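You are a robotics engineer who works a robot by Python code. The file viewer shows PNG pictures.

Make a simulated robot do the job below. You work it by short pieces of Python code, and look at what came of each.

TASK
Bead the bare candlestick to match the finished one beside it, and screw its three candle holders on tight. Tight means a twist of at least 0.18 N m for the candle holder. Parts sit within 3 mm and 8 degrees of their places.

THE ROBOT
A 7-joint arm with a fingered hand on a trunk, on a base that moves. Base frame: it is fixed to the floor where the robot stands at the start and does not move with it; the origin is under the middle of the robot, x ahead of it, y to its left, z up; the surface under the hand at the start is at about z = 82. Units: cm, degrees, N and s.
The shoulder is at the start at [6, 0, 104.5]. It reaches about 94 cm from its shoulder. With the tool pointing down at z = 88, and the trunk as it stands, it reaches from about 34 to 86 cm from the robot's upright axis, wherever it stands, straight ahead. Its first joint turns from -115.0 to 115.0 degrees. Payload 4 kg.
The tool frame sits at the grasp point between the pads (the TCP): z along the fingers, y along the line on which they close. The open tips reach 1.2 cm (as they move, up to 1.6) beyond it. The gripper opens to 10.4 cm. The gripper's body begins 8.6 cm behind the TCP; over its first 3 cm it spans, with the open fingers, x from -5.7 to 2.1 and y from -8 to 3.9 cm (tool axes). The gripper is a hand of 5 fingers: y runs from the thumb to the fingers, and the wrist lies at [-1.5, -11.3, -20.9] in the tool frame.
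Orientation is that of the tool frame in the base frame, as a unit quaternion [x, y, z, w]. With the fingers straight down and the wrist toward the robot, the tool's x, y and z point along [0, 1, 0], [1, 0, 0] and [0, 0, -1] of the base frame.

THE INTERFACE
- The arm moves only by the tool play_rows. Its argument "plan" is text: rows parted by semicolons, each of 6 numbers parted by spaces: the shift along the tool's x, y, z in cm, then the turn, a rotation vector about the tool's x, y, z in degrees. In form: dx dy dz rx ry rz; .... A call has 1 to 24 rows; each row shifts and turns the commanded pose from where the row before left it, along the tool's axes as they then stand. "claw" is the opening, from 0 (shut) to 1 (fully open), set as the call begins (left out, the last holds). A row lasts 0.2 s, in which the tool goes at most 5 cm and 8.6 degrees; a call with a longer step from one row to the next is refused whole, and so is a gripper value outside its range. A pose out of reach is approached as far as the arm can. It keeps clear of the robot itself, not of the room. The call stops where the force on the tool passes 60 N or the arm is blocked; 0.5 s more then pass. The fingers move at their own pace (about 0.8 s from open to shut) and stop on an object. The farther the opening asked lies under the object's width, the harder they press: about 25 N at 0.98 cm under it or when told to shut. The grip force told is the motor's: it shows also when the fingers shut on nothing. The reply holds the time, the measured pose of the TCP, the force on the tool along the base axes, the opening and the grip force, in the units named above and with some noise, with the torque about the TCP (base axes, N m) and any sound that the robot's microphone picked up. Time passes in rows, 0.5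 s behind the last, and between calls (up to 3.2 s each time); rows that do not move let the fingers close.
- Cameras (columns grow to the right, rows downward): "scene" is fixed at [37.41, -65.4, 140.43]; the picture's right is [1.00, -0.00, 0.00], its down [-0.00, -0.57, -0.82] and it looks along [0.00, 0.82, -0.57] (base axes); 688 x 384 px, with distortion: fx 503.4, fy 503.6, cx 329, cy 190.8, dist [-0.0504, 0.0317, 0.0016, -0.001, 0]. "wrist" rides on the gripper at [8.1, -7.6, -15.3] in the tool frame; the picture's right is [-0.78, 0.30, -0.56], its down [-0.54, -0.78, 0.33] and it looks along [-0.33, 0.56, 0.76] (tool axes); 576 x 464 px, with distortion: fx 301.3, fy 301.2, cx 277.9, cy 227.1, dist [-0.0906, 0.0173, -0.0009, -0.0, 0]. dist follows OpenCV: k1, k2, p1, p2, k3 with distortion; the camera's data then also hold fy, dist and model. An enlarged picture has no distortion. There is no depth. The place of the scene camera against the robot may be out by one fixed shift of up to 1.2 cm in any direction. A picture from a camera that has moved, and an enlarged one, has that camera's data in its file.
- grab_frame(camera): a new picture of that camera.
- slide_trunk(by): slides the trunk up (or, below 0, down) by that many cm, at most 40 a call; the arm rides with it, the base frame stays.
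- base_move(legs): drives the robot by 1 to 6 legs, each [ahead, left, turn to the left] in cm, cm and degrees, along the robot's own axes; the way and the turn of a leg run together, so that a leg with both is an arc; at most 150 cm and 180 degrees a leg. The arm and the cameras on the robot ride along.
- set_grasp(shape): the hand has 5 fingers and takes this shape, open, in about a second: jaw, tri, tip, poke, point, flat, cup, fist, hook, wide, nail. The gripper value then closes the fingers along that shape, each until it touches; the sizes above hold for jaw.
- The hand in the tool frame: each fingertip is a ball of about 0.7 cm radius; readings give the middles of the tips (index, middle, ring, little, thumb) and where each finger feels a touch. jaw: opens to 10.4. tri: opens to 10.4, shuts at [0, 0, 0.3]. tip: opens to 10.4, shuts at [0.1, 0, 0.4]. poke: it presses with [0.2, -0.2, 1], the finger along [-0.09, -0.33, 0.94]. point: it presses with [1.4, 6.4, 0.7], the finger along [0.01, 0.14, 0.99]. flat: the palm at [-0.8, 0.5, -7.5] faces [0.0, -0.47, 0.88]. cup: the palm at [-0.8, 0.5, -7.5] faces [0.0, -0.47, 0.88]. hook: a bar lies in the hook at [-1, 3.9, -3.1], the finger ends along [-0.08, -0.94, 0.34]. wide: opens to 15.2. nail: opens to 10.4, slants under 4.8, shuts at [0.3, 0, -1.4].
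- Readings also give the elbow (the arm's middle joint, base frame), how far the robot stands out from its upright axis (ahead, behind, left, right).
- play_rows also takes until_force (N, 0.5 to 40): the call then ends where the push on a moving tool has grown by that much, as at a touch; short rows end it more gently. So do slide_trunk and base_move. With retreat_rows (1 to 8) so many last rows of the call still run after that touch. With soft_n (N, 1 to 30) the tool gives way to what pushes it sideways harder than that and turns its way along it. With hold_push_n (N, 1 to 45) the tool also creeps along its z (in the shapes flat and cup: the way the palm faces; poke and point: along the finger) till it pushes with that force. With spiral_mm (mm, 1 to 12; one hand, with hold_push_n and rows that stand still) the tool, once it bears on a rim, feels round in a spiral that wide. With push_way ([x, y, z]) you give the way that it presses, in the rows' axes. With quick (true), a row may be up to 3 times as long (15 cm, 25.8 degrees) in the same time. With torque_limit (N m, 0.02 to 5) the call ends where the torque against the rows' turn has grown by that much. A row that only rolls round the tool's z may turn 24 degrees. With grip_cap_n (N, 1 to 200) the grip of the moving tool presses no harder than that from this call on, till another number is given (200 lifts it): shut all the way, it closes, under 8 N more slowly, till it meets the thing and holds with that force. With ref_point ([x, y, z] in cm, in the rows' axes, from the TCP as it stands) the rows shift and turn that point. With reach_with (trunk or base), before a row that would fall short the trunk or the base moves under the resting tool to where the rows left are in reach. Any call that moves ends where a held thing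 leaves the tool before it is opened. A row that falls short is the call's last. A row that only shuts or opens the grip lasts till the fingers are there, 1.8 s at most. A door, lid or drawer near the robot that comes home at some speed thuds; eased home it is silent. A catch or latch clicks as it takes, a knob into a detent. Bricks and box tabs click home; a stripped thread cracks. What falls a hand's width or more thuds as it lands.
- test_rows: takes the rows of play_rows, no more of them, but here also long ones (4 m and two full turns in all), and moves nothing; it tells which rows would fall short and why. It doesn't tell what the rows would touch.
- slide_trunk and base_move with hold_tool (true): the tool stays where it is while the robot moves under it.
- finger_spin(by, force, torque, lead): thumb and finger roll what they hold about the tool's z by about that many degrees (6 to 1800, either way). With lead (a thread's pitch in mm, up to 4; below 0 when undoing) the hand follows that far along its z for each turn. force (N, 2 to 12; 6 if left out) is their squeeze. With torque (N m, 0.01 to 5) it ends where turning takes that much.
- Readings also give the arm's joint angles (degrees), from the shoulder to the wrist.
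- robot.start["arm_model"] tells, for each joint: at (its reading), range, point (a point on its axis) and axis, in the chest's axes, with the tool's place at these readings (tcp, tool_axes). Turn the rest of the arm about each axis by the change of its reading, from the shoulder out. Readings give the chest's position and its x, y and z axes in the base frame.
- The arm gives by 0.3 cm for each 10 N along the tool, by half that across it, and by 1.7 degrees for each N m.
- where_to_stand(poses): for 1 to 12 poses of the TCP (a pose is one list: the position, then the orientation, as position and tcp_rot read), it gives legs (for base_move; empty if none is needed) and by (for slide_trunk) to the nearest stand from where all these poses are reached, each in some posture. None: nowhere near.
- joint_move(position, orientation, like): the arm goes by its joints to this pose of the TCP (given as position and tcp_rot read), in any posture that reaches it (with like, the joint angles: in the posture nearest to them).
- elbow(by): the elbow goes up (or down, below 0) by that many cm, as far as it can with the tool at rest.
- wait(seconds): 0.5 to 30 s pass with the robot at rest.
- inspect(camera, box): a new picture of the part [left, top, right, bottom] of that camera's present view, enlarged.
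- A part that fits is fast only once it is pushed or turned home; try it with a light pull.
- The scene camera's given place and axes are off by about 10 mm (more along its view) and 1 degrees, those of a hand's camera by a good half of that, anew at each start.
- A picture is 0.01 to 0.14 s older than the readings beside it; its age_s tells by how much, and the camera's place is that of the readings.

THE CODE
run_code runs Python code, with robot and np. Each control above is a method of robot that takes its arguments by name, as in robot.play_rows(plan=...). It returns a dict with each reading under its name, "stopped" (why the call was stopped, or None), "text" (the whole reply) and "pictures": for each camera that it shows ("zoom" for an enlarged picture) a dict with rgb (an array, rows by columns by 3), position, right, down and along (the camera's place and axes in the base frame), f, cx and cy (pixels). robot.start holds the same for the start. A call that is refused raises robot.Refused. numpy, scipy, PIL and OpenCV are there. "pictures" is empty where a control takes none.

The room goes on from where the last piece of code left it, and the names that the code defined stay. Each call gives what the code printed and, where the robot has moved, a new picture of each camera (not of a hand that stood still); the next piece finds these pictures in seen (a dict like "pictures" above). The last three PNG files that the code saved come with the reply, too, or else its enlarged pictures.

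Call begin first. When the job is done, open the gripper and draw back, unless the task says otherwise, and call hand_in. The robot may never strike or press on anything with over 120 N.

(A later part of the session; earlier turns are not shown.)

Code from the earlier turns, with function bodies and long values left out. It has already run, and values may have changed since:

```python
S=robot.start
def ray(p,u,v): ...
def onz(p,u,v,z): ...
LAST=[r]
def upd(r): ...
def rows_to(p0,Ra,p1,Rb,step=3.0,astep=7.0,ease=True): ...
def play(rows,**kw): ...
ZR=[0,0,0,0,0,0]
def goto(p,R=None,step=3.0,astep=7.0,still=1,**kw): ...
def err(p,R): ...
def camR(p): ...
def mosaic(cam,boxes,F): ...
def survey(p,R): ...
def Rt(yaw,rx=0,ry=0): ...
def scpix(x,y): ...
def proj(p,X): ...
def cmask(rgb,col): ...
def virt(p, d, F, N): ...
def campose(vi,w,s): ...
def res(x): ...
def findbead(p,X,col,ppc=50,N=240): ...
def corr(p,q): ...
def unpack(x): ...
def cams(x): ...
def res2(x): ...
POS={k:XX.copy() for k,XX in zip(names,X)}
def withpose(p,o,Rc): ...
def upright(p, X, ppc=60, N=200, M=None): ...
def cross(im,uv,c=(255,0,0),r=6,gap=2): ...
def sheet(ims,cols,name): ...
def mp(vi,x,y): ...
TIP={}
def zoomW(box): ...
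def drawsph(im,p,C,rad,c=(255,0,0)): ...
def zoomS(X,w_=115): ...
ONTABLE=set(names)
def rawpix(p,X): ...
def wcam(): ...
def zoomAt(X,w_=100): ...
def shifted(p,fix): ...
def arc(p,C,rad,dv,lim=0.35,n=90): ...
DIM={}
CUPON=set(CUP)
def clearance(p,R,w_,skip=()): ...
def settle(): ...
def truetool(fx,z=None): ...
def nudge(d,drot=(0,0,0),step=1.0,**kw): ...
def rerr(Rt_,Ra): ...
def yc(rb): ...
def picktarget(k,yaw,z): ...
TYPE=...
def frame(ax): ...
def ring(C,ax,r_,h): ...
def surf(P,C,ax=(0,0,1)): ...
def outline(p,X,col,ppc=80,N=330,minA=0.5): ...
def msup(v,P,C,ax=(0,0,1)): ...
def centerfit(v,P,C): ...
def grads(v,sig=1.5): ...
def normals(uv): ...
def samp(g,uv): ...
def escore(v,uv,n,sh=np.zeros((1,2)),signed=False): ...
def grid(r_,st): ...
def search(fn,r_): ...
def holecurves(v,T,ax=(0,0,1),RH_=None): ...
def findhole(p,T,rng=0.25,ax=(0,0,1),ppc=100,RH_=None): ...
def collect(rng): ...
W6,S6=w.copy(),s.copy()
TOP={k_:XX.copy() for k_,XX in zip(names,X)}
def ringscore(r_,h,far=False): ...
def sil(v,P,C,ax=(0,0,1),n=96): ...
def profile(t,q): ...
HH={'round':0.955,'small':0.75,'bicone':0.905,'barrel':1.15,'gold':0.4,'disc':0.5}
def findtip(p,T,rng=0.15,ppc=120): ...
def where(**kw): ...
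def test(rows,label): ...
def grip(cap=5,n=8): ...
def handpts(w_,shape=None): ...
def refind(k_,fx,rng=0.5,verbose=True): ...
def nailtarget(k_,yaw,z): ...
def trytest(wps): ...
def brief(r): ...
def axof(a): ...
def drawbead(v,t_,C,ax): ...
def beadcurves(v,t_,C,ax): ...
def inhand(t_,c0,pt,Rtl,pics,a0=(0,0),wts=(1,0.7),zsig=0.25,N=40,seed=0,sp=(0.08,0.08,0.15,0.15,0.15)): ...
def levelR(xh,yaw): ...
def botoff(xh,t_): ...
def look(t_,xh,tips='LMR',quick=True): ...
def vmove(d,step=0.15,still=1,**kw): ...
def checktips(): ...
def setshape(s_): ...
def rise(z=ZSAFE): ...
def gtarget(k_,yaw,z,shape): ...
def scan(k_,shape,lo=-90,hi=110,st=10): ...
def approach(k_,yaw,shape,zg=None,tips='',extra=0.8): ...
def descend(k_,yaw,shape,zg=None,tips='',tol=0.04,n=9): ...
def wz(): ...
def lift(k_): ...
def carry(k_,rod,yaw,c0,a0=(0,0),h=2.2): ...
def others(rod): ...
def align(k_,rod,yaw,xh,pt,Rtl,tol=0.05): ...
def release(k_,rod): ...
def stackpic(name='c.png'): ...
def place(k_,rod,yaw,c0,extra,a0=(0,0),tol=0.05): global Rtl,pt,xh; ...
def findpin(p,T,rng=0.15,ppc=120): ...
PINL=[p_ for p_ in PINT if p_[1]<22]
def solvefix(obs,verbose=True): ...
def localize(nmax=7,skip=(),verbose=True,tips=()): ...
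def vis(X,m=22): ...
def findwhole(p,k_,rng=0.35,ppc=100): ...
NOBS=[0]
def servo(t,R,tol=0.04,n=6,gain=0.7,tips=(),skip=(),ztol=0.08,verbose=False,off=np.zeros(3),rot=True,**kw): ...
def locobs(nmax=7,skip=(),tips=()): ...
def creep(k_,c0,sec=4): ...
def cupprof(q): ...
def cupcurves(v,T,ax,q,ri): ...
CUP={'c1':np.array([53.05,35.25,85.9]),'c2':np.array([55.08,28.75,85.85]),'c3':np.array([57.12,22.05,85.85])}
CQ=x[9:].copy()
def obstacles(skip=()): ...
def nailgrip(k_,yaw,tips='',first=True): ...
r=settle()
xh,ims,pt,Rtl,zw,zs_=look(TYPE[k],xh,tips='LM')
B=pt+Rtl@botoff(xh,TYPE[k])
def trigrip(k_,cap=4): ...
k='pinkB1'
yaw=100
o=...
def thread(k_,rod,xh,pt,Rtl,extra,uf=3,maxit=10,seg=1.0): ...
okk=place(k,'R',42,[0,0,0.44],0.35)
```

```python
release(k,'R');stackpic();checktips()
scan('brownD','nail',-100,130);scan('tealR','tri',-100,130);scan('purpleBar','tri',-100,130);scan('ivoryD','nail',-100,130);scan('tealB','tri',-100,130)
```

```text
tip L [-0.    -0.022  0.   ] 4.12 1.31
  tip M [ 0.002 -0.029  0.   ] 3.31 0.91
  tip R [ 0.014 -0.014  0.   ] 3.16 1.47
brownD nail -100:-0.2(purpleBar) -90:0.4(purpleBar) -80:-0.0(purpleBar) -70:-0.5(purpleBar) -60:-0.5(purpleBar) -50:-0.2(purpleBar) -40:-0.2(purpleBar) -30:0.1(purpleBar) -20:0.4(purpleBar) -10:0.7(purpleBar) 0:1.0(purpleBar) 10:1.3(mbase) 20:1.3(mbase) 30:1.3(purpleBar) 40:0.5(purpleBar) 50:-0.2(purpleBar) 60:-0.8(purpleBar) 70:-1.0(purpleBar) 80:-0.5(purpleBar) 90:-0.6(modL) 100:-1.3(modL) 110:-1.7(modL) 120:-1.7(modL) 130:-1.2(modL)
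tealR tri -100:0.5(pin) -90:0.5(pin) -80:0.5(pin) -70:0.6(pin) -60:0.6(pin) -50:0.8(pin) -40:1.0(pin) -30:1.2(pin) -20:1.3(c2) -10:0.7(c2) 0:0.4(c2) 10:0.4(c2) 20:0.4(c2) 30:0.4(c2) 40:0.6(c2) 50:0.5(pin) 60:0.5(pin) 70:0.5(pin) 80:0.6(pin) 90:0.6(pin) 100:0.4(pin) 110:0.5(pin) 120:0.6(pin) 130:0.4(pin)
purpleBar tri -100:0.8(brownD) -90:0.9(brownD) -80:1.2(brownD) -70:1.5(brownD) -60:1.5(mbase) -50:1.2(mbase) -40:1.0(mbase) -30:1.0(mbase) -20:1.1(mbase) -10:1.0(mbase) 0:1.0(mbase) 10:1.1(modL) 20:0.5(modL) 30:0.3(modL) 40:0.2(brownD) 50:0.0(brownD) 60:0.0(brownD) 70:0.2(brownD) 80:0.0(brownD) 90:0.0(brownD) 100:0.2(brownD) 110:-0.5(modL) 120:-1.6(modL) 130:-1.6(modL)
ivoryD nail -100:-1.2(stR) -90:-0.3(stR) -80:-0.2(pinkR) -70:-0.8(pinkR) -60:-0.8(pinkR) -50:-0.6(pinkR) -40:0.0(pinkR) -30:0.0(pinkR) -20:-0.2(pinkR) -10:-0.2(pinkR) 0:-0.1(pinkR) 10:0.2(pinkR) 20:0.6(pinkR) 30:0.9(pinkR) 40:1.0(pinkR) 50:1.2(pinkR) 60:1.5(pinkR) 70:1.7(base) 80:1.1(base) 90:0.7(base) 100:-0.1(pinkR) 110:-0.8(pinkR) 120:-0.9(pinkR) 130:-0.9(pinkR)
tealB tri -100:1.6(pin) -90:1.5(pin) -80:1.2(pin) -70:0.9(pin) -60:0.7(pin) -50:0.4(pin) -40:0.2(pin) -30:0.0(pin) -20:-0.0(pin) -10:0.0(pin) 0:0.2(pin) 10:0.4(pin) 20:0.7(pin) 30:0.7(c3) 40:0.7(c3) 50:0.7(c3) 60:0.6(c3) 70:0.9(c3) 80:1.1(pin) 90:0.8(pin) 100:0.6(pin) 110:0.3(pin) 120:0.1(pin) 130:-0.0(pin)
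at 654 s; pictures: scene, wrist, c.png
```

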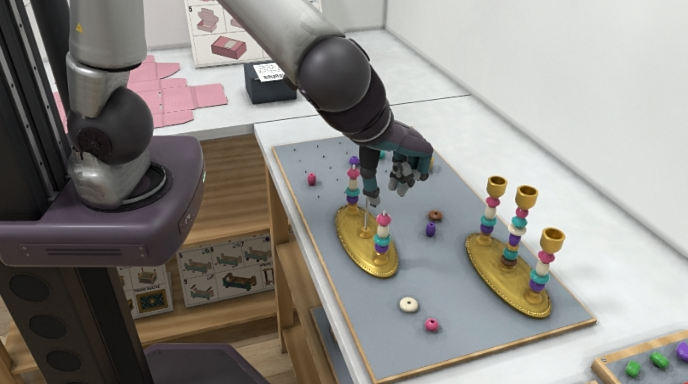

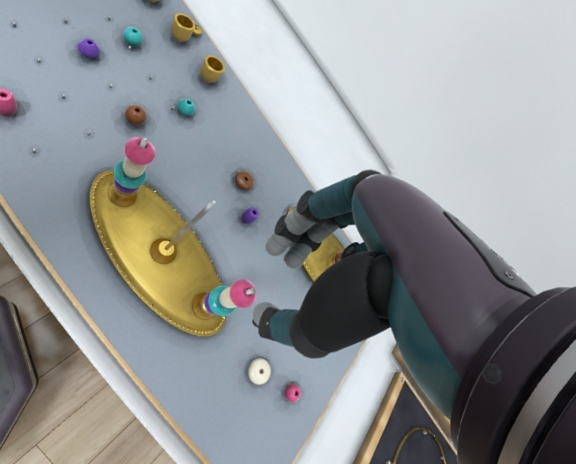

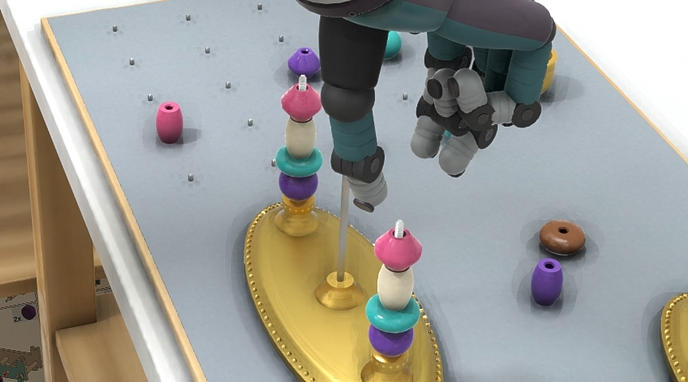

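```python
k='brownD';yaw=20
print(clearance(nailtarget(k,yaw,82.3),yaw,3.5,(k,'purpleBar')))
o=approach(k,yaw,'nail',extra=0.9)
if o: print(LAST[0]['joint angles']);o=descend(k,yaw,'nail',tol=0.06)
if o: sheet([o[2]['rgb'],zoomS(POS[k]+[-4,0,7],250)['rgb']],2,'a.png');print(nailgrip(k,yaw))
```

```text
(1.3, 'mbase')
clearance (1.3, 'mbase')
  fix [-0.025  0.026  0.103] [ 0.051  0.038 -0.024] tealB:0.006 pin6:0.006
  refind brownD [ 0.002 -0.001  0.   ] 2.69 0.91
  fix [-0.029  0.019  0.109] [ 0.052  0.037 -0.031] tealB:0.005 brownD:0.000 pin6:0.006
  err [0.182 0.08  0.041] [0.08 0.1  0.38] F [-0.06 -0.03  0.05] n 3
  err [-0.02  -0.087  0.009] [ 0.07 -0.01  0.36] F [ 0.11 -0.21 -0.08] n 3
[2.9, 31.4, 4.9, 109.7, 67.9, 9.5, -84.0]
  fix [-0.02   0.06   0.097] [0.01  0.012 0.044] tealB:0.004 brownD:0.001 pin6:0.004
  err [ 0.043 -0.218 -0.028] [ 0.03 -0.05  0.35] F [ 0.44  0.12 -0.17] n 3
  err [-0.052 -0.051  0.024] [ 0.06 -0.    0.38] F [-0.2  -0.05  0.48] n 3
  err [ 0.051  0.014 -0.016] [0.02 0.01 0.35] F [ 0.05  0.22 -0.06] n 3
STOPPED: stopped in row 6: the force on the tool changed by as much as was asked; the commanded pose now lies on the row's line, as far along as the tool got
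  touch [-0.105 -0.03   0.012] [-0.26, 1.22, 1.61] [2]
STOPPED: stopped in row 7: the force on the tool changed by as much as was asked; the commanded pose now lies on the row's line, as far along as the tool got
  touch [-0.074  0.01  -0.001] [-0.25, -0.87, 1.51] [2]
  w 1.97 f 5.1 tips [ 0.29  1.69 -1.41 -0.84 -0.3  -5.7   0.34 -1.82 -1.5 ] touch [[0.36, 1.1, -1.35], None, None, None, [0.44, -1.29, -1.46]] F [0.01, -0.48, 2.97] None
  w 1.94 f 3.0 tips [ 0.26  1.69 -1.34 -0.94 -0.4  -5.4   0.31 -1.86 -1.5 ] touch [[0.31, 1.19, -1.2], None, None, None, [0.46, -1.3, -1.27]] F [-0.29, -0.23, 0.35] None
  w 1.94 f 2.5 tips [ 0.26  1.69 -1.34 -0.94 -0.4  -5.4   0.31 -1.86 -1.5 ] touch [[0.22, 1.17, -1.19], None, None, None, [0.36, -1.33, -1.35]] F [-0.14, 0.07, 0.09] None
True
at 679 s; pictures: scene, wrist, a.png, b.png
```

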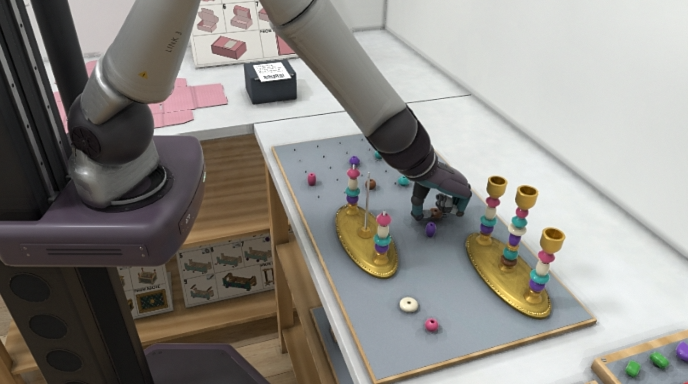

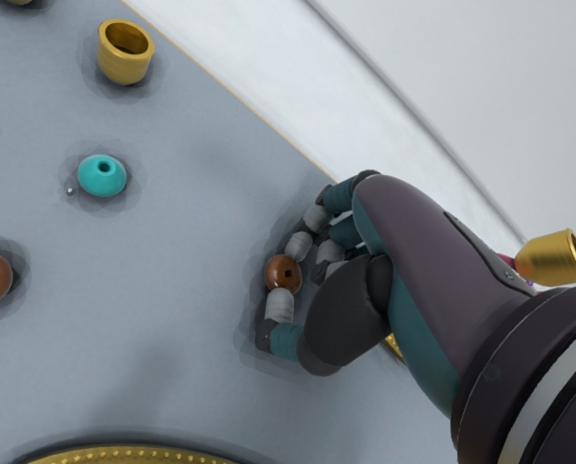

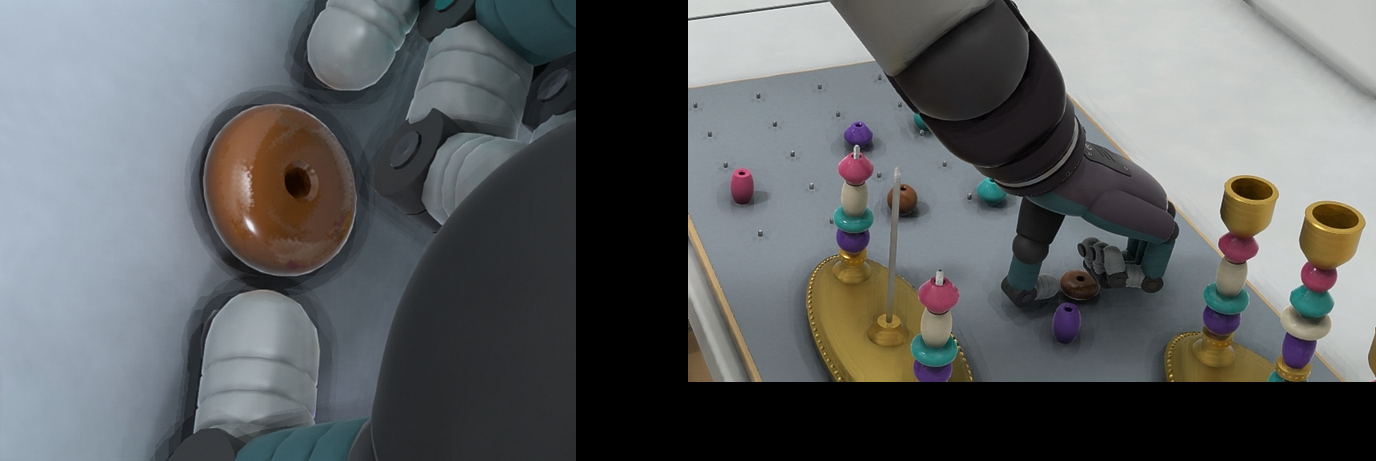

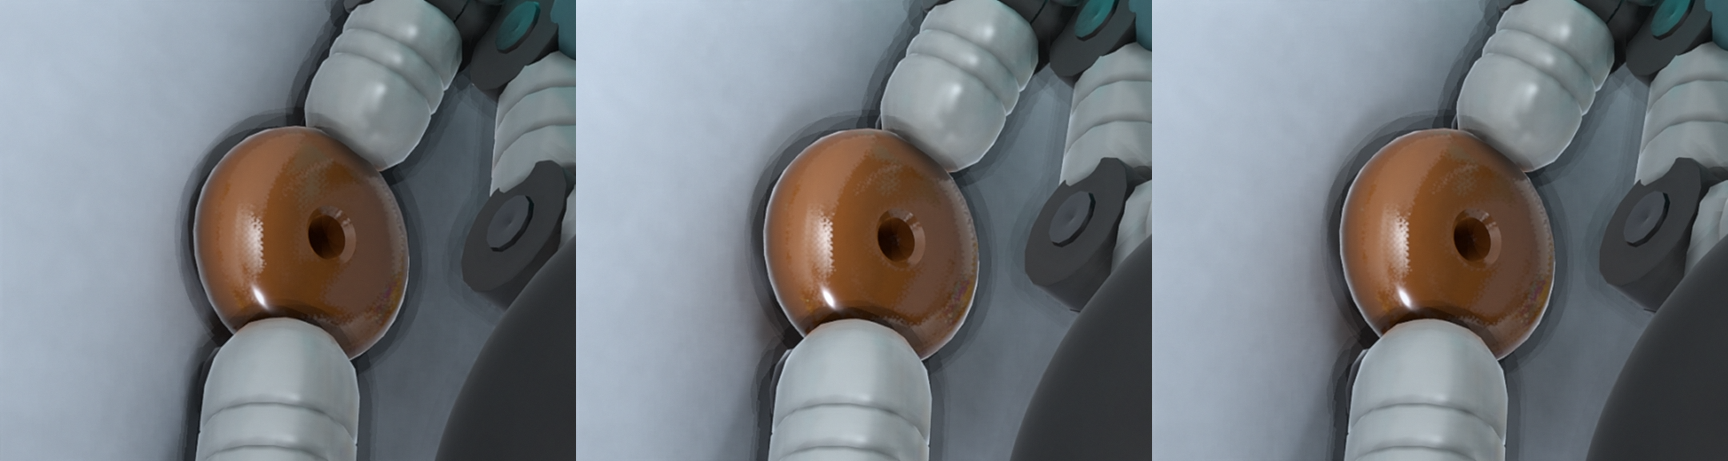

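```python
print([(a,d,clearance(TIP['M']+[0,0,-d],a,3.5,('rodM',))) for a in (30,42) for d in (2,3.5,5)])
okk=place(k,'M',42,[0.28,-0.03,-0.98],1.6,a0=(0,-0.02));print(okk)
```

```text
[(30, 2, (4.7, 'rodR')), (30, 3.5, (3.5, 'stR')), (30, 5, (2.3, 'stR')), (42, 2, (4.5, 'stL')), (42, 3.5, (3.8, 'rodR')), (42, 5, (2.6, 'stR'))]
  w 1.98 f 3.0 tips [ 0.26  1.69 -1.34 -0.97 -0.41 -5.29  0.26 -1.94 -1.49] touch [[0.36, 1.19, -1.21], None, None, None, [0.5, -1.27, -0.83]] F [-0.1, 0.09, -0.2] None
  in hand: centre [ 0.355 -0.069 -0.837] tilt deg [-2.6 -4.9] score 8.49
  bottom [43.394  0.128 98.358] axis [-1.5 -5.1]
  in hand: centre [ 0.359 -0.072 -0.835] tilt deg [-2.6 -4.7] score 8.49
  bottom [43.656 -0.063 97.788] axis [-0.   0.1]
  fix [-0.028  0.016 -0.064] [-0.048 -0.003 -0.082] tipL:0.008 xpink:0.009 xbrown:0.005 tealB:0.003 xpurple:0.005 ivoryD:0.004 pinkR:0.002
  err [ 0.031 -0.08  -0.164] [ 0.13  0.01 -0.42] F [ 0.06  0.25 -0.09] n 7
  err [-0.041 -0.001  0.048] [ 0.13  0.02 -0.41] F [ 0.36 -0.39 -0.29] n 7
  depth 0.69 off [-0.038  0.008] F [0.   0.   0.38] w 1.98 2.9 [7]
  depth 1.68 off [-0.034 -0.059] F [1.76 0.62 0.34] w 1.98 3.1 [7]
  depth 2.52 off [ 0.111 -0.103] F [0.86 0.48 0.36] w 1.97 3.1 [7]
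  in hand: centre [ 0.519 -0.111 -0.777] tilt deg [-4.9 -8.8] score 7.32
  bottom [43.508  0.124 93.761] axis [-1.5 -4.2]
  final depth 2.58 of 1.00 off [-0.015  0.021]
True
at 698 s; pictures: scene, wrist, b.png, a.png
```

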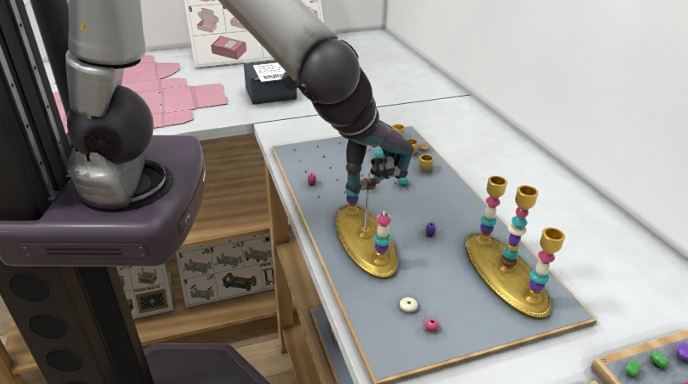

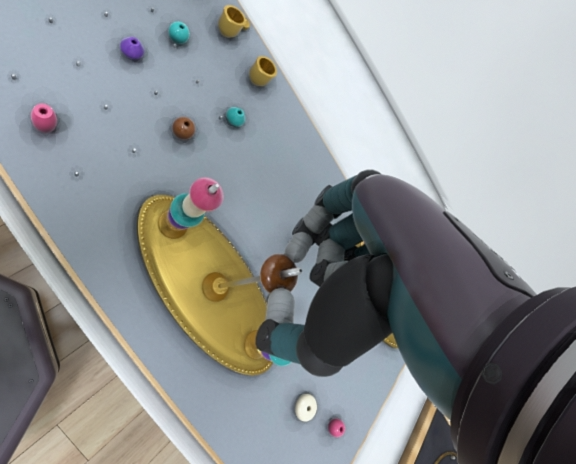

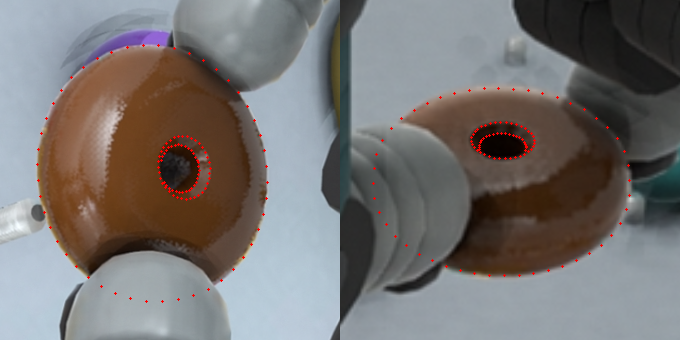

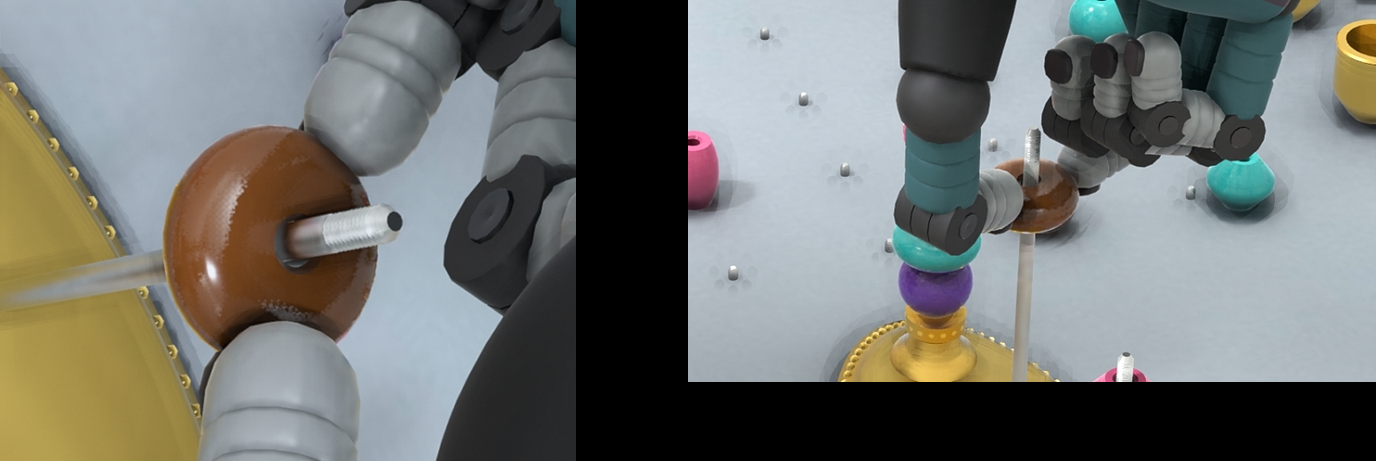

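```python
release(k,'M');stackpic()
k='tealR';yaw=-24
o=approach(k,yaw,'tri',zg=84.15,extra=0.7)
if o: print(LAST[0]['joint angles']);o=descend(k,yaw,'tri',zg=84.15,tol=0.045)
if o: sheet([o[2]['rgb'],zoomS(POS[k]+[0,0,1.5])['rgb']],2,'a.png')
if o and np.hypot(*(o[0]-picktarget(k,yaw,84.1))[:2])<0.05: print(trigrip(k))
```

```text
clearance (1.3, 'pin')
  fix [ 0.053  0.024 -0.088] [ 0.079 -0.009 -0.095] xpurple:0.007 gold2:0.009 pin3:0.009 pin1:0.020 pin5:0.006 pin4:0.020
  refind tealR [ 0.002 -0.013  0.   ] 2.75 1.02
  fix [ 0.05   0.022 -0.081] [ 0.09  -0.003 -0.091] tealR:0.003 xpurple:0.005 gold2:0.008 pin3:0.010 pin1:0.021 pin5:0.005 pin4:0.020
  err [-0.113 -0.013 -0.055] [-0.07  0.13 -0.09] F [-0.35  0.16  0.37] n 7
[-47.0, 32.3, -4.0, 103.3, -52.4, 41.8, 107.4]
  fix [ 0.005 -0.076  0.016] [ 0.045 -0.011 -0.038] tealR:0.004 xpurple:0.006 gold2:0.003 pin1:0.022 pin5:0.009 pin4:0.020
  err [-0.025  0.044 -0.09 ] [ 0.    0.19 -0.09] F [-0.56 -0.15 -0.32] n 6
  err [ 0.09  -0.049 -0.109] [-0.01  0.17 -0.09] F [ 0.03 -0.01 -0.3 ] n 6
  err [-0.08  -0.017  0.038] [-0.02  0.21 -0.08] F [0.3  0.28 1.9 ] n 6
  err [-0.059 -0.003  0.024] [-0.07  0.21 -0.09] F [ 0.31 -0.01  0.45] n 6
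  err [0.052 0.007 0.004] [-0.09  0.2  -0.1 ] F [-0.3  -0.39  0.22] n 6
  err [ 0.064 -0.086 -0.004] [-0.02  0.17 -0.1 ] F [-0.25  0.26 -0.34] n 6
  err [-0.025  0.03  -0.024] [-0.05  0.16 -0.09] F [ 0.23 -0.08  0.16] n 6
  w 0.96 f 4.0 tips [ 0.91  1.19  0.49 -0.77  1.06  0.43  0.02 -1.64  0.31] touch [[0.64, 0.81, 0.48], [-0.62, 0.69, 0.35], None, None, [-0.03, -1.13, 0.27]] F [0.18, -0.05, 0.56] None
  w 0.96 f 4.0 tips [ 0.91  1.19  0.49 -0.77  1.06  0.43  0.02 -1.64  0.31] touch [[0.61, 0.7, 0.42], [-0.58, 0.69, 0.44], None, None, [0.03, -1.1, 0.28]] F [0.06, -0.21, 0.18] None
  w 0.93 f 4.3 tips [ 0.91  1.19  0.49 -0.96  1.09  0.47  0.2  -1.65  0.29] touch [[0.69, 0.75, 0.43], [-0.54, 0.63, 0.46], None, None, [0.06, -1.09, 0.37]] F [0.18, 0.11, -0.17] None
True
at 725 s; pictures: scene, wrist, c.png, a.png, b.png
```

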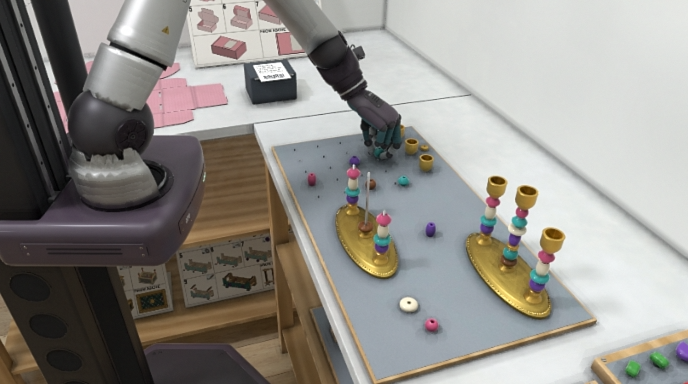

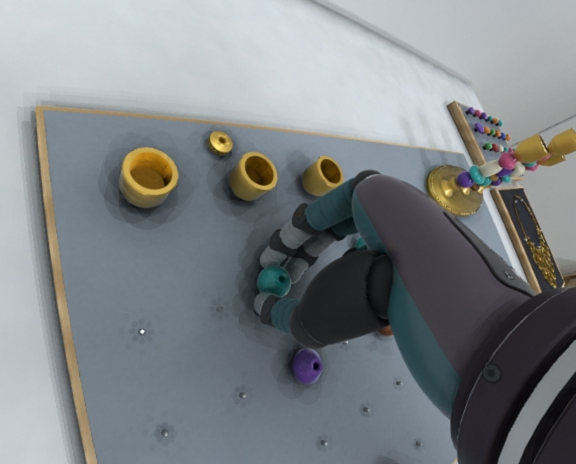

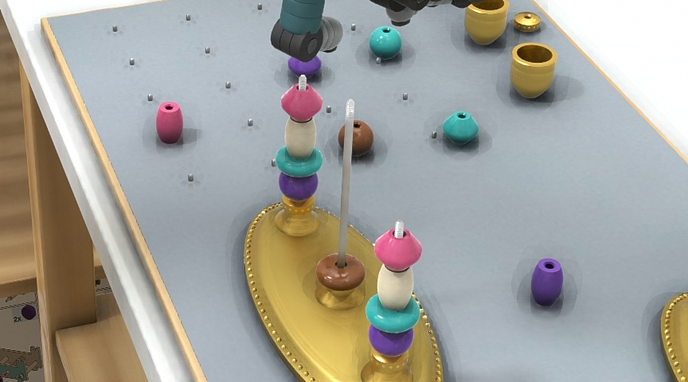

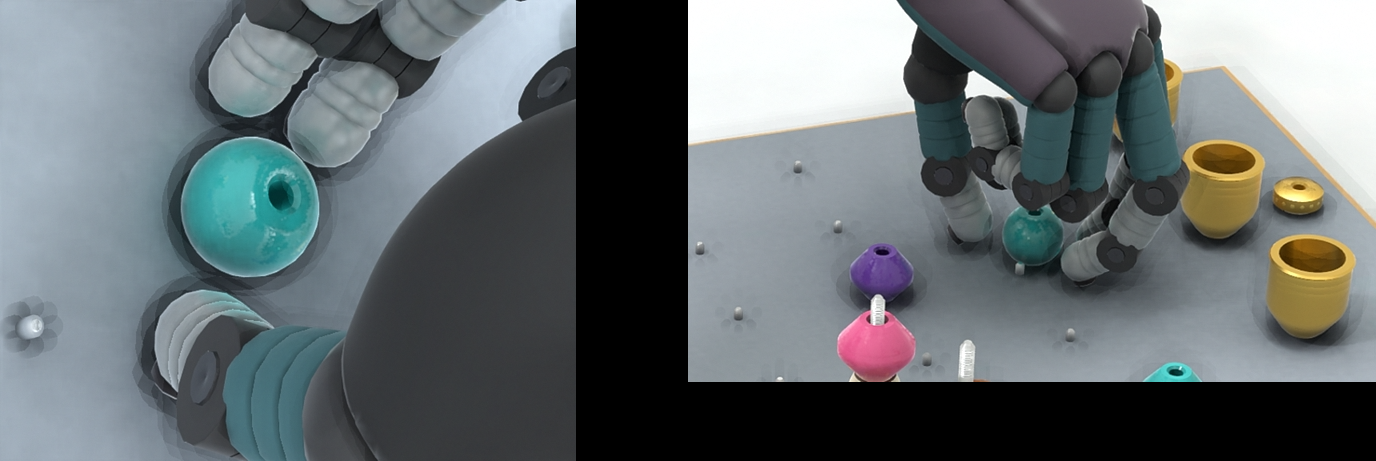

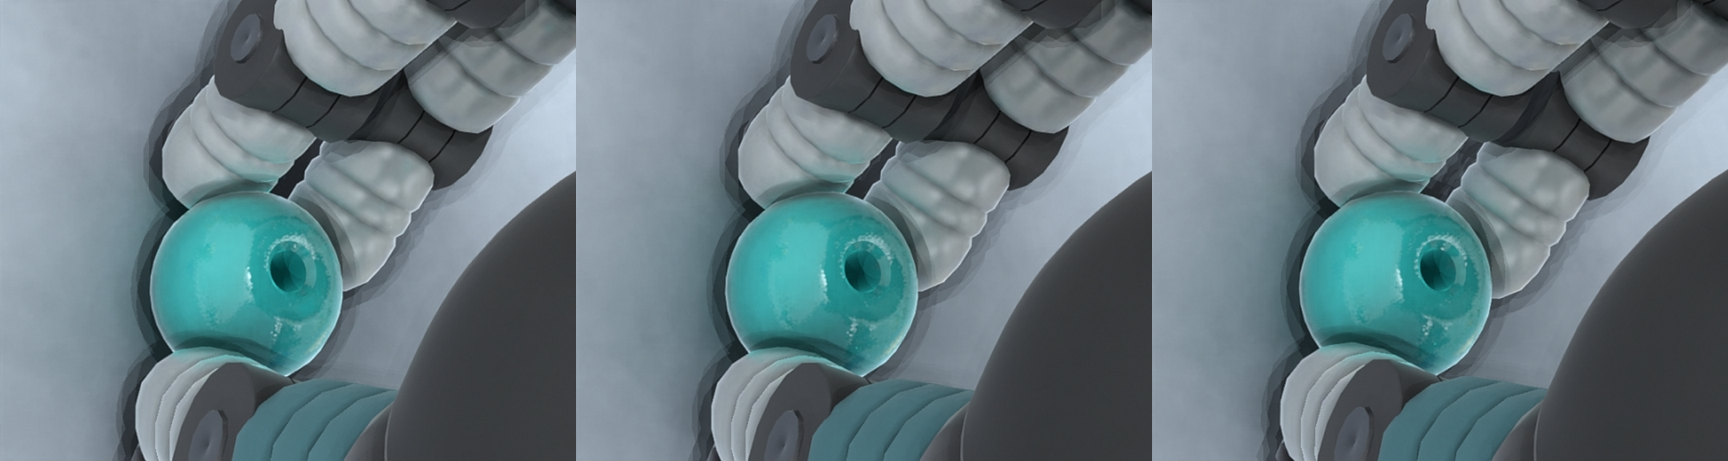

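```python
c=creep(k,[0,0,0.44],5);print(c);brief(LAST[0])
if c<0.04: okk=place(k,'M',42,[0,0,0.44],2.0);print(okk)
```

```text
in hand: centre [ 0.103 -0.107  0.438] tilt deg [-0.6  1. ] score 5.05
  in hand: centre [ 0.036 -0.102  0.426] tilt deg [-2.5  0.7] score 4.99
0.06833783900465779
  w 1.03 f 4.4 tips [ 0.82  1.16  0.39 -0.96  1.09  0.47  0.   -1.69  0.36] touch [[0.69, 0.67, 0.43], [-0.59, 0.77, 0.45], None, None, [0.01, -1.01, 0.27]] F [-0.02, 0.02, -0.14] None
at 730 s; pictures: scene, wrist, 2427_zoom.png, 2429_zoom.png
```

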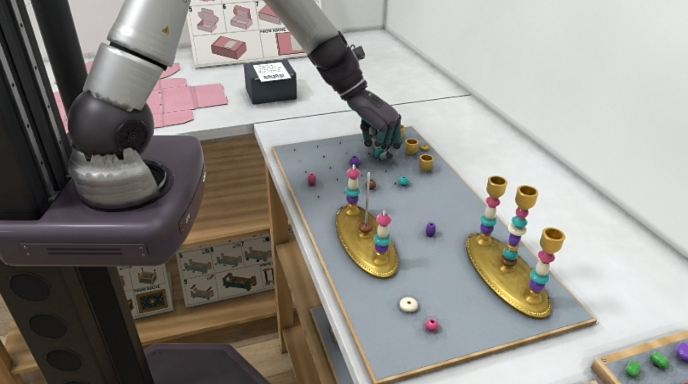

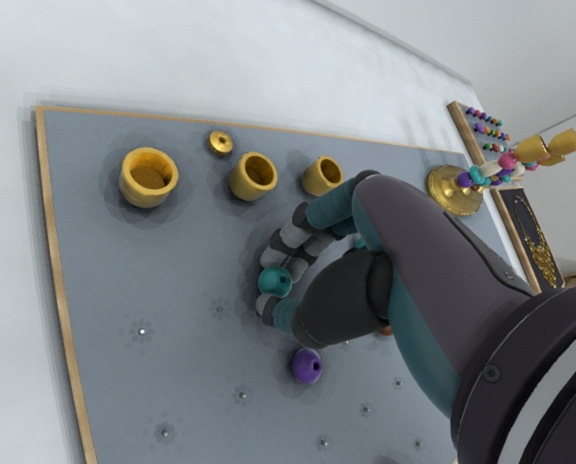

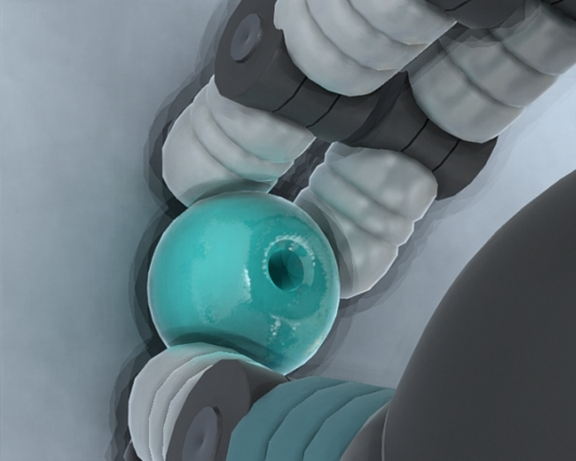

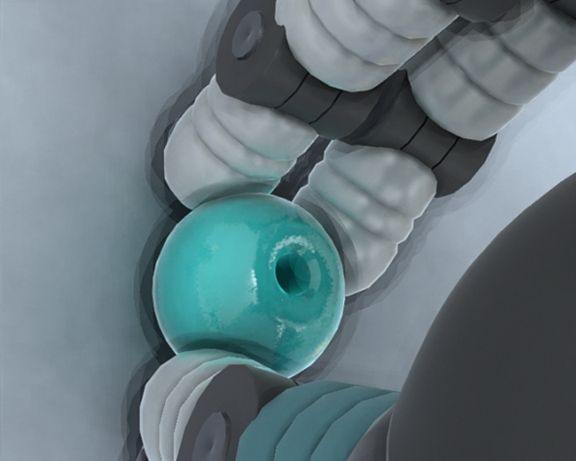

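```python
okk=place(k,'M',42,[0.04,-0.08,0.44],2.0);print(okk)
```

```text
w 1.01 f 3.8 tips [ 0.82  1.16  0.39 -0.87  1.07  0.44  0.   -1.69  0.36] touch [[0.64, 0.64, 0.37], [-0.59, 0.66, 0.43], None, None, [0.01, -1.13, 0.33]] F [-0.24, 0.28, -0.52] None
  in hand: centre [ 0.03  -0.101  0.465] tilt deg [-0.9 -0.2] score 7.86
  bottom [43.557  0.103 98.489] axis [ 0.5 -0.8]
  fix [ 0.025 -0.061 -0.034] [-0.068 -0.134 -0.055] tipL:0.008 tipR:0.004 xpink:0.011 xbrown:0.003 ivoryD:0.002 tealB:0.004 xpurple:0.006
  err [ 0.025  0.041 -0.297] [ 0.22 -0.1  -0.26] F [0.41 0.05 0.02] n 7
  err [ 0.028 -0.057  0.09 ] [ 0.22 -0.11 -0.29] F [0.25 0.08 0.05] n 7
  err [-0.038  0.023 -0.006] [ 0.22 -0.1  -0.28] F [ 0.16 -0.18 -0.26] n 7
  depth 0.67 off [-0.033  0.057] F [ 0.52 -0.74 -0.02] w 1.02 4.0 [7]
  depth 1.78 off [0.025 0.038] F [ 0.06 -0.24 -0.33] w 1.03 3.8 [7]
  depth 3.35 off [-0.038 -0.086] F [0.85 1.24 0.15] w 0.99 3.9 [7]
  depth 3.89 off [ 0.034 -0.005] F [-0.25 -0.39  0.09] w 0.98 4.1 [7]
  in hand: centre [ 0.033 -0.093  0.454] tilt deg [0.1 0. ] score 6.50
  bottom [43.568  0.089 92.465] axis [-0.4  1.2]
  final depth 3.88 of 1.91 off [ 0.046 -0.013]
True
at 754 s; pictures: scene, wrist, b.png, a.png
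```

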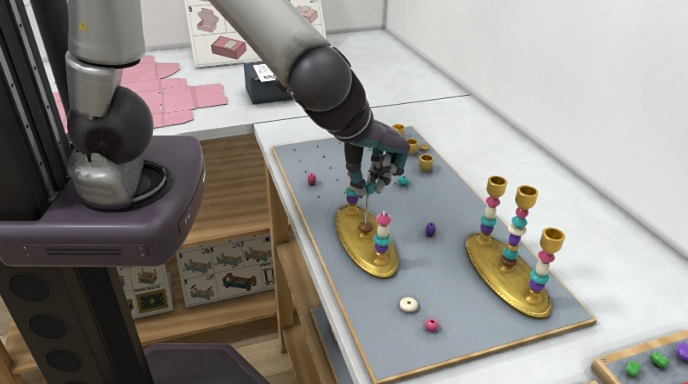

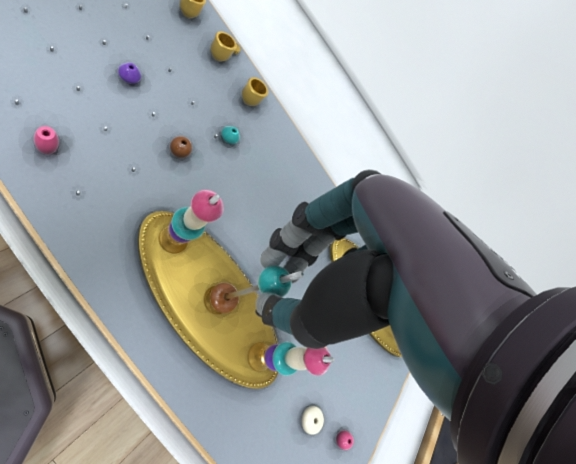

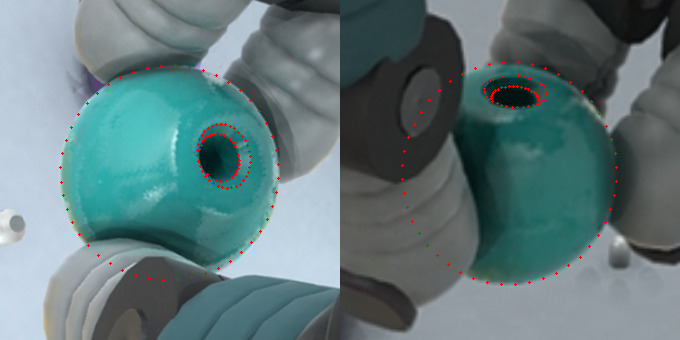

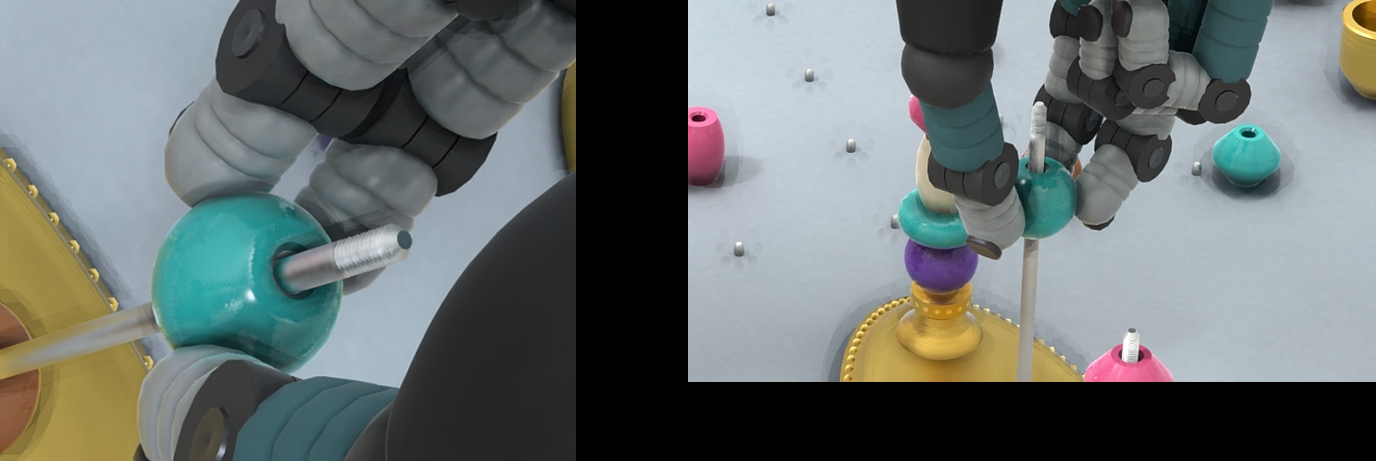

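```python
release(k,'M');stackpic()
scc=corr(S['pictures']['scene'],S6)
print(onz(scc,470,97,82),onz(scc,570,185,82),onz(scc,680,277,82))
scan('gold2','nail',80,115,5)
k='gold2';yaw=99
o=approach(k,yaw,'nail',extra=0.9)
if o: print(LAST[0]['joint angles']);sheet([o[2]['rgb'],zoomS(POS[k]+[0,0,4],200)['rgb']],2,'a.png')
```

```text
[75.846 60.442 82.   ] [86.012 18.003 82.   ] [93.295 -8.112 82.   ]
gold2 nail 80:0.6(c2) 85:0.8(c2) 90:1.0(c2) 95:1.2(c2) 100:1.3(c1) 105:0.9(c1) 110:0.6(c1) 115:0.2(c1)
clearance (1.3, 'c2')
  fix [ 0.03   0.068 -0.003] [ 0.004 -0.002 -0.006] pin3:0.000
  refind gold2 [0.023 0.031 0.   ] 2.4 1.23
  fix [ 0.035  0.071 -0.002] [ 0.004 -0.002 -0.018] gold2:0.000 pin3:0.000
  err [ 0.151  0.289 -0.187] [ 0.05 -0.14  0.13] F [ 0.06  0.09 -0.14] n 2
  err [-0.052 -0.014  0.029] [ 0.15 -0.24  0.11] F [0.21 0.28 0.32] n 2
[-22.2, 55.2, -5.2, 64.6, 47.3, 62.2, -103.2]
at 769 s; pictures: scene, wrist, c.png, a.png
```

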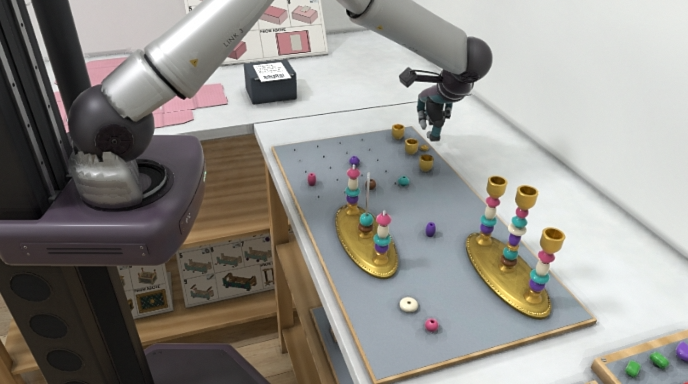

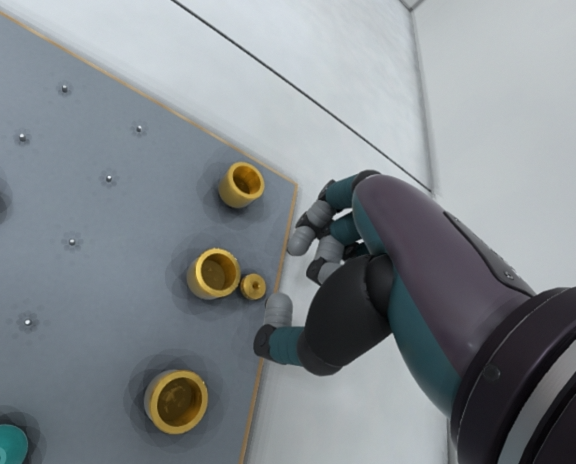

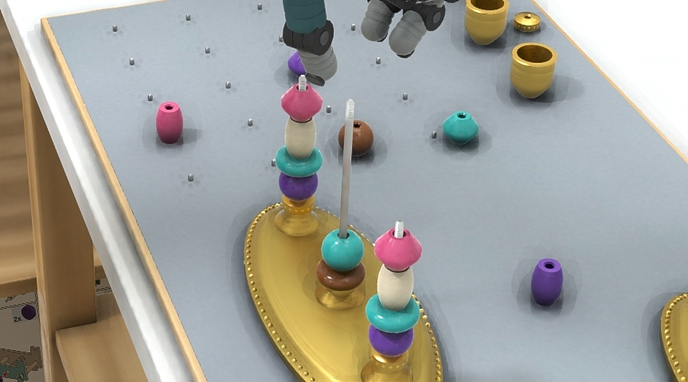

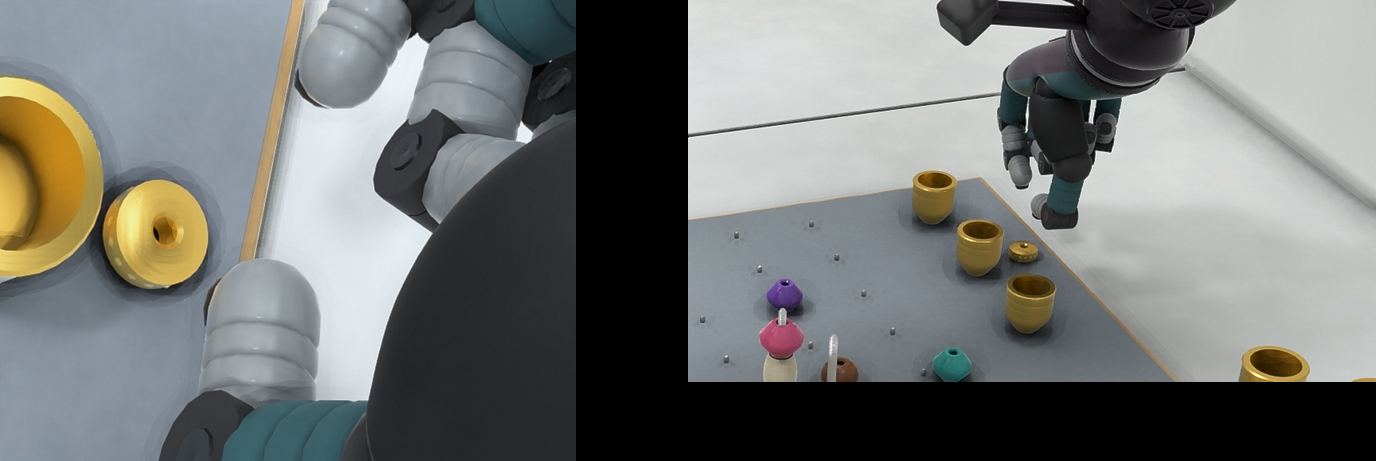

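```python
def findcup(p,T,rng=0.3,ppc=70):
    v=grads(virt(p,T-p['position'],ppc*np.linalg.norm(T-p['position']),int(ppc*(2*rng+3.3))),1.5)
    if (v['rgb'].sum(2)==0).mean()>0.3: return None
    cs=cupcurves(v,T,np.array([0,0,1.]),CQ[:5],CQ[5])[1:]
    sh,sc_,bg=search(lambda G:sum(ww*escore(v,uv,n,G) for uv,n,ww in cs)/1.5,rng*ppc)
    return ray(v,*(np.array([v['cx'],v['cy']])+sh))[1],sc_,bg,v
def locobs(nmax=7,skip=(),tips=()):
    obs=[];zs=[];c=wcam()
    LM=[(k_,TOP[k_],findhole,0) for k_ in ONTABLE if k_ not in skip]+[('tip'+k_,TIP[k_],findtip,0) for k_ in tips]+[('pin%d'%i,p_,findpin,15) for i,p_ in enumerate(PINL)]
    LM+=[(k_,CUP[k_],findcup,3) for k_ in CUPON if k_ not in skip]
    LM=[l for l in LM if vis(l[1],25 if l[2] is findcup else 12) and (c['position']-l[1])[2]/np.linalg.norm(c['position']-l[1])>0.42]
    LM.sort(key=lambda l:np.linalg.norm(l[1]-c['position'])+l[3])
    for k_,T,fn,_ in LM:
        if len(obs)>=nmax: break
        z=None;mg=150 if fn is findcup else 70
        for z_ in zs:
            u,v=proj(z_,T)
            if mg<u<576-mg and mg<v<460-mg: z=z_;break
        if z is None: z=zoomAt(T,130);zs.append(z)
        o=fn(z,T,0.35)
        if o and o[1]>(2.2 if fn is findhole else 1.8) and o[1]/o[2]>(1.7 if fn in(findhole,findcup) else 2.0): obs.append((T,z['position'],o[0],k_))
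        elif fn is findhole:
            o2=findwhole(z,k_)
            if o and o2[1]>1.6 and o2[1]/o2[2]>1.4 and np.linalg.norm(o[0]-o2[0])*np.linalg.norm(T-c['position'])<0.06: obs.append((T,z['position'],(o[0]+o2[0])/2,k_+'*'))
    NOBS[0]=len(obs);return obs
fx=localize(skip=(k,));refind(k,fx,0.2)
o=descend(k,yaw,'nail',tol=0.06)
if o: sheet([o[2]['rgb'],zoomS(POS[k]+[0,0,1.5])['rgb']],2,'a.png');print(nailgrip(k,yaw))
```

```text
fix [ 0.065  0.055 -0.014] [ 0.086 -0.006 -0.047] c3:0.003 c2:0.004 c1:0.004 pin3:0.004
  refind gold2 [-0.018 -0.019  0.   ] 2.34 1.21
  fix [-0.015  0.042 -0.032] [-0.039  0.073  0.045] c3:0.001 c2:0.007 gold2:0.004 c1:0.005 pin3:0.003
  err [-0.05   0.033 -0.382] [ 0.02 -0.19  0.12] F [ 0.18 -0.28  0.13] n 5
  err [-0.043  0.043  0.025] [ 0.03 -0.21  0.11] F [0.09 0.49 0.25] n 5
  err [-0.034 -0.05   0.124] [ 0.05 -0.18  0.12] F [ 0.07  0.05 -0.07] n 5
  err [-0.029 -0.038  0.019] [ 0.05 -0.18  0.11] F [ 0.04 -0.2  -0.03] n 5
STOPPED: stopped in row 5: the force on the tool changed by as much as was asked; the commanded pose now lies on the row's line, as far along as the tool got
  touch [-0.024  0.05  -0.029] [0.14, 0.52, 2.28] [5]
  w 1.24 f 4.6 tips [ 0.35  1.36 -1.43 -0.92 -0.28 -5.73  0.3  -1.48 -1.49] touch [[0.32, 0.96, -1.08], None, None, None, [0.21, -0.83, -1.31]] F [0.25, 0.58, 3.14] None
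  w 1.2 f 5.0 tips [ 0.3   1.28 -1.43 -0.92 -0.28 -5.73  0.3  -1.48 -1.49] touch [[0.21, 0.77, -1.13], None, None, None, [0.31, -1.01, -0.73]] F [-0.26, -0.21, -0.31] None
  w 1.19 f 5.0 tips [ 0.3   1.28 -1.43 -0.92 -0.28 -5.73  0.15 -1.55 -1.44] touch [[0.2, 0.66, -1.12], None, None, None, [0.08, -0.91, -0.88]] F [-0.29, 0.08, -0.14] None
True
at 781 s; pictures: scene, wrist, a.png, b.png
```

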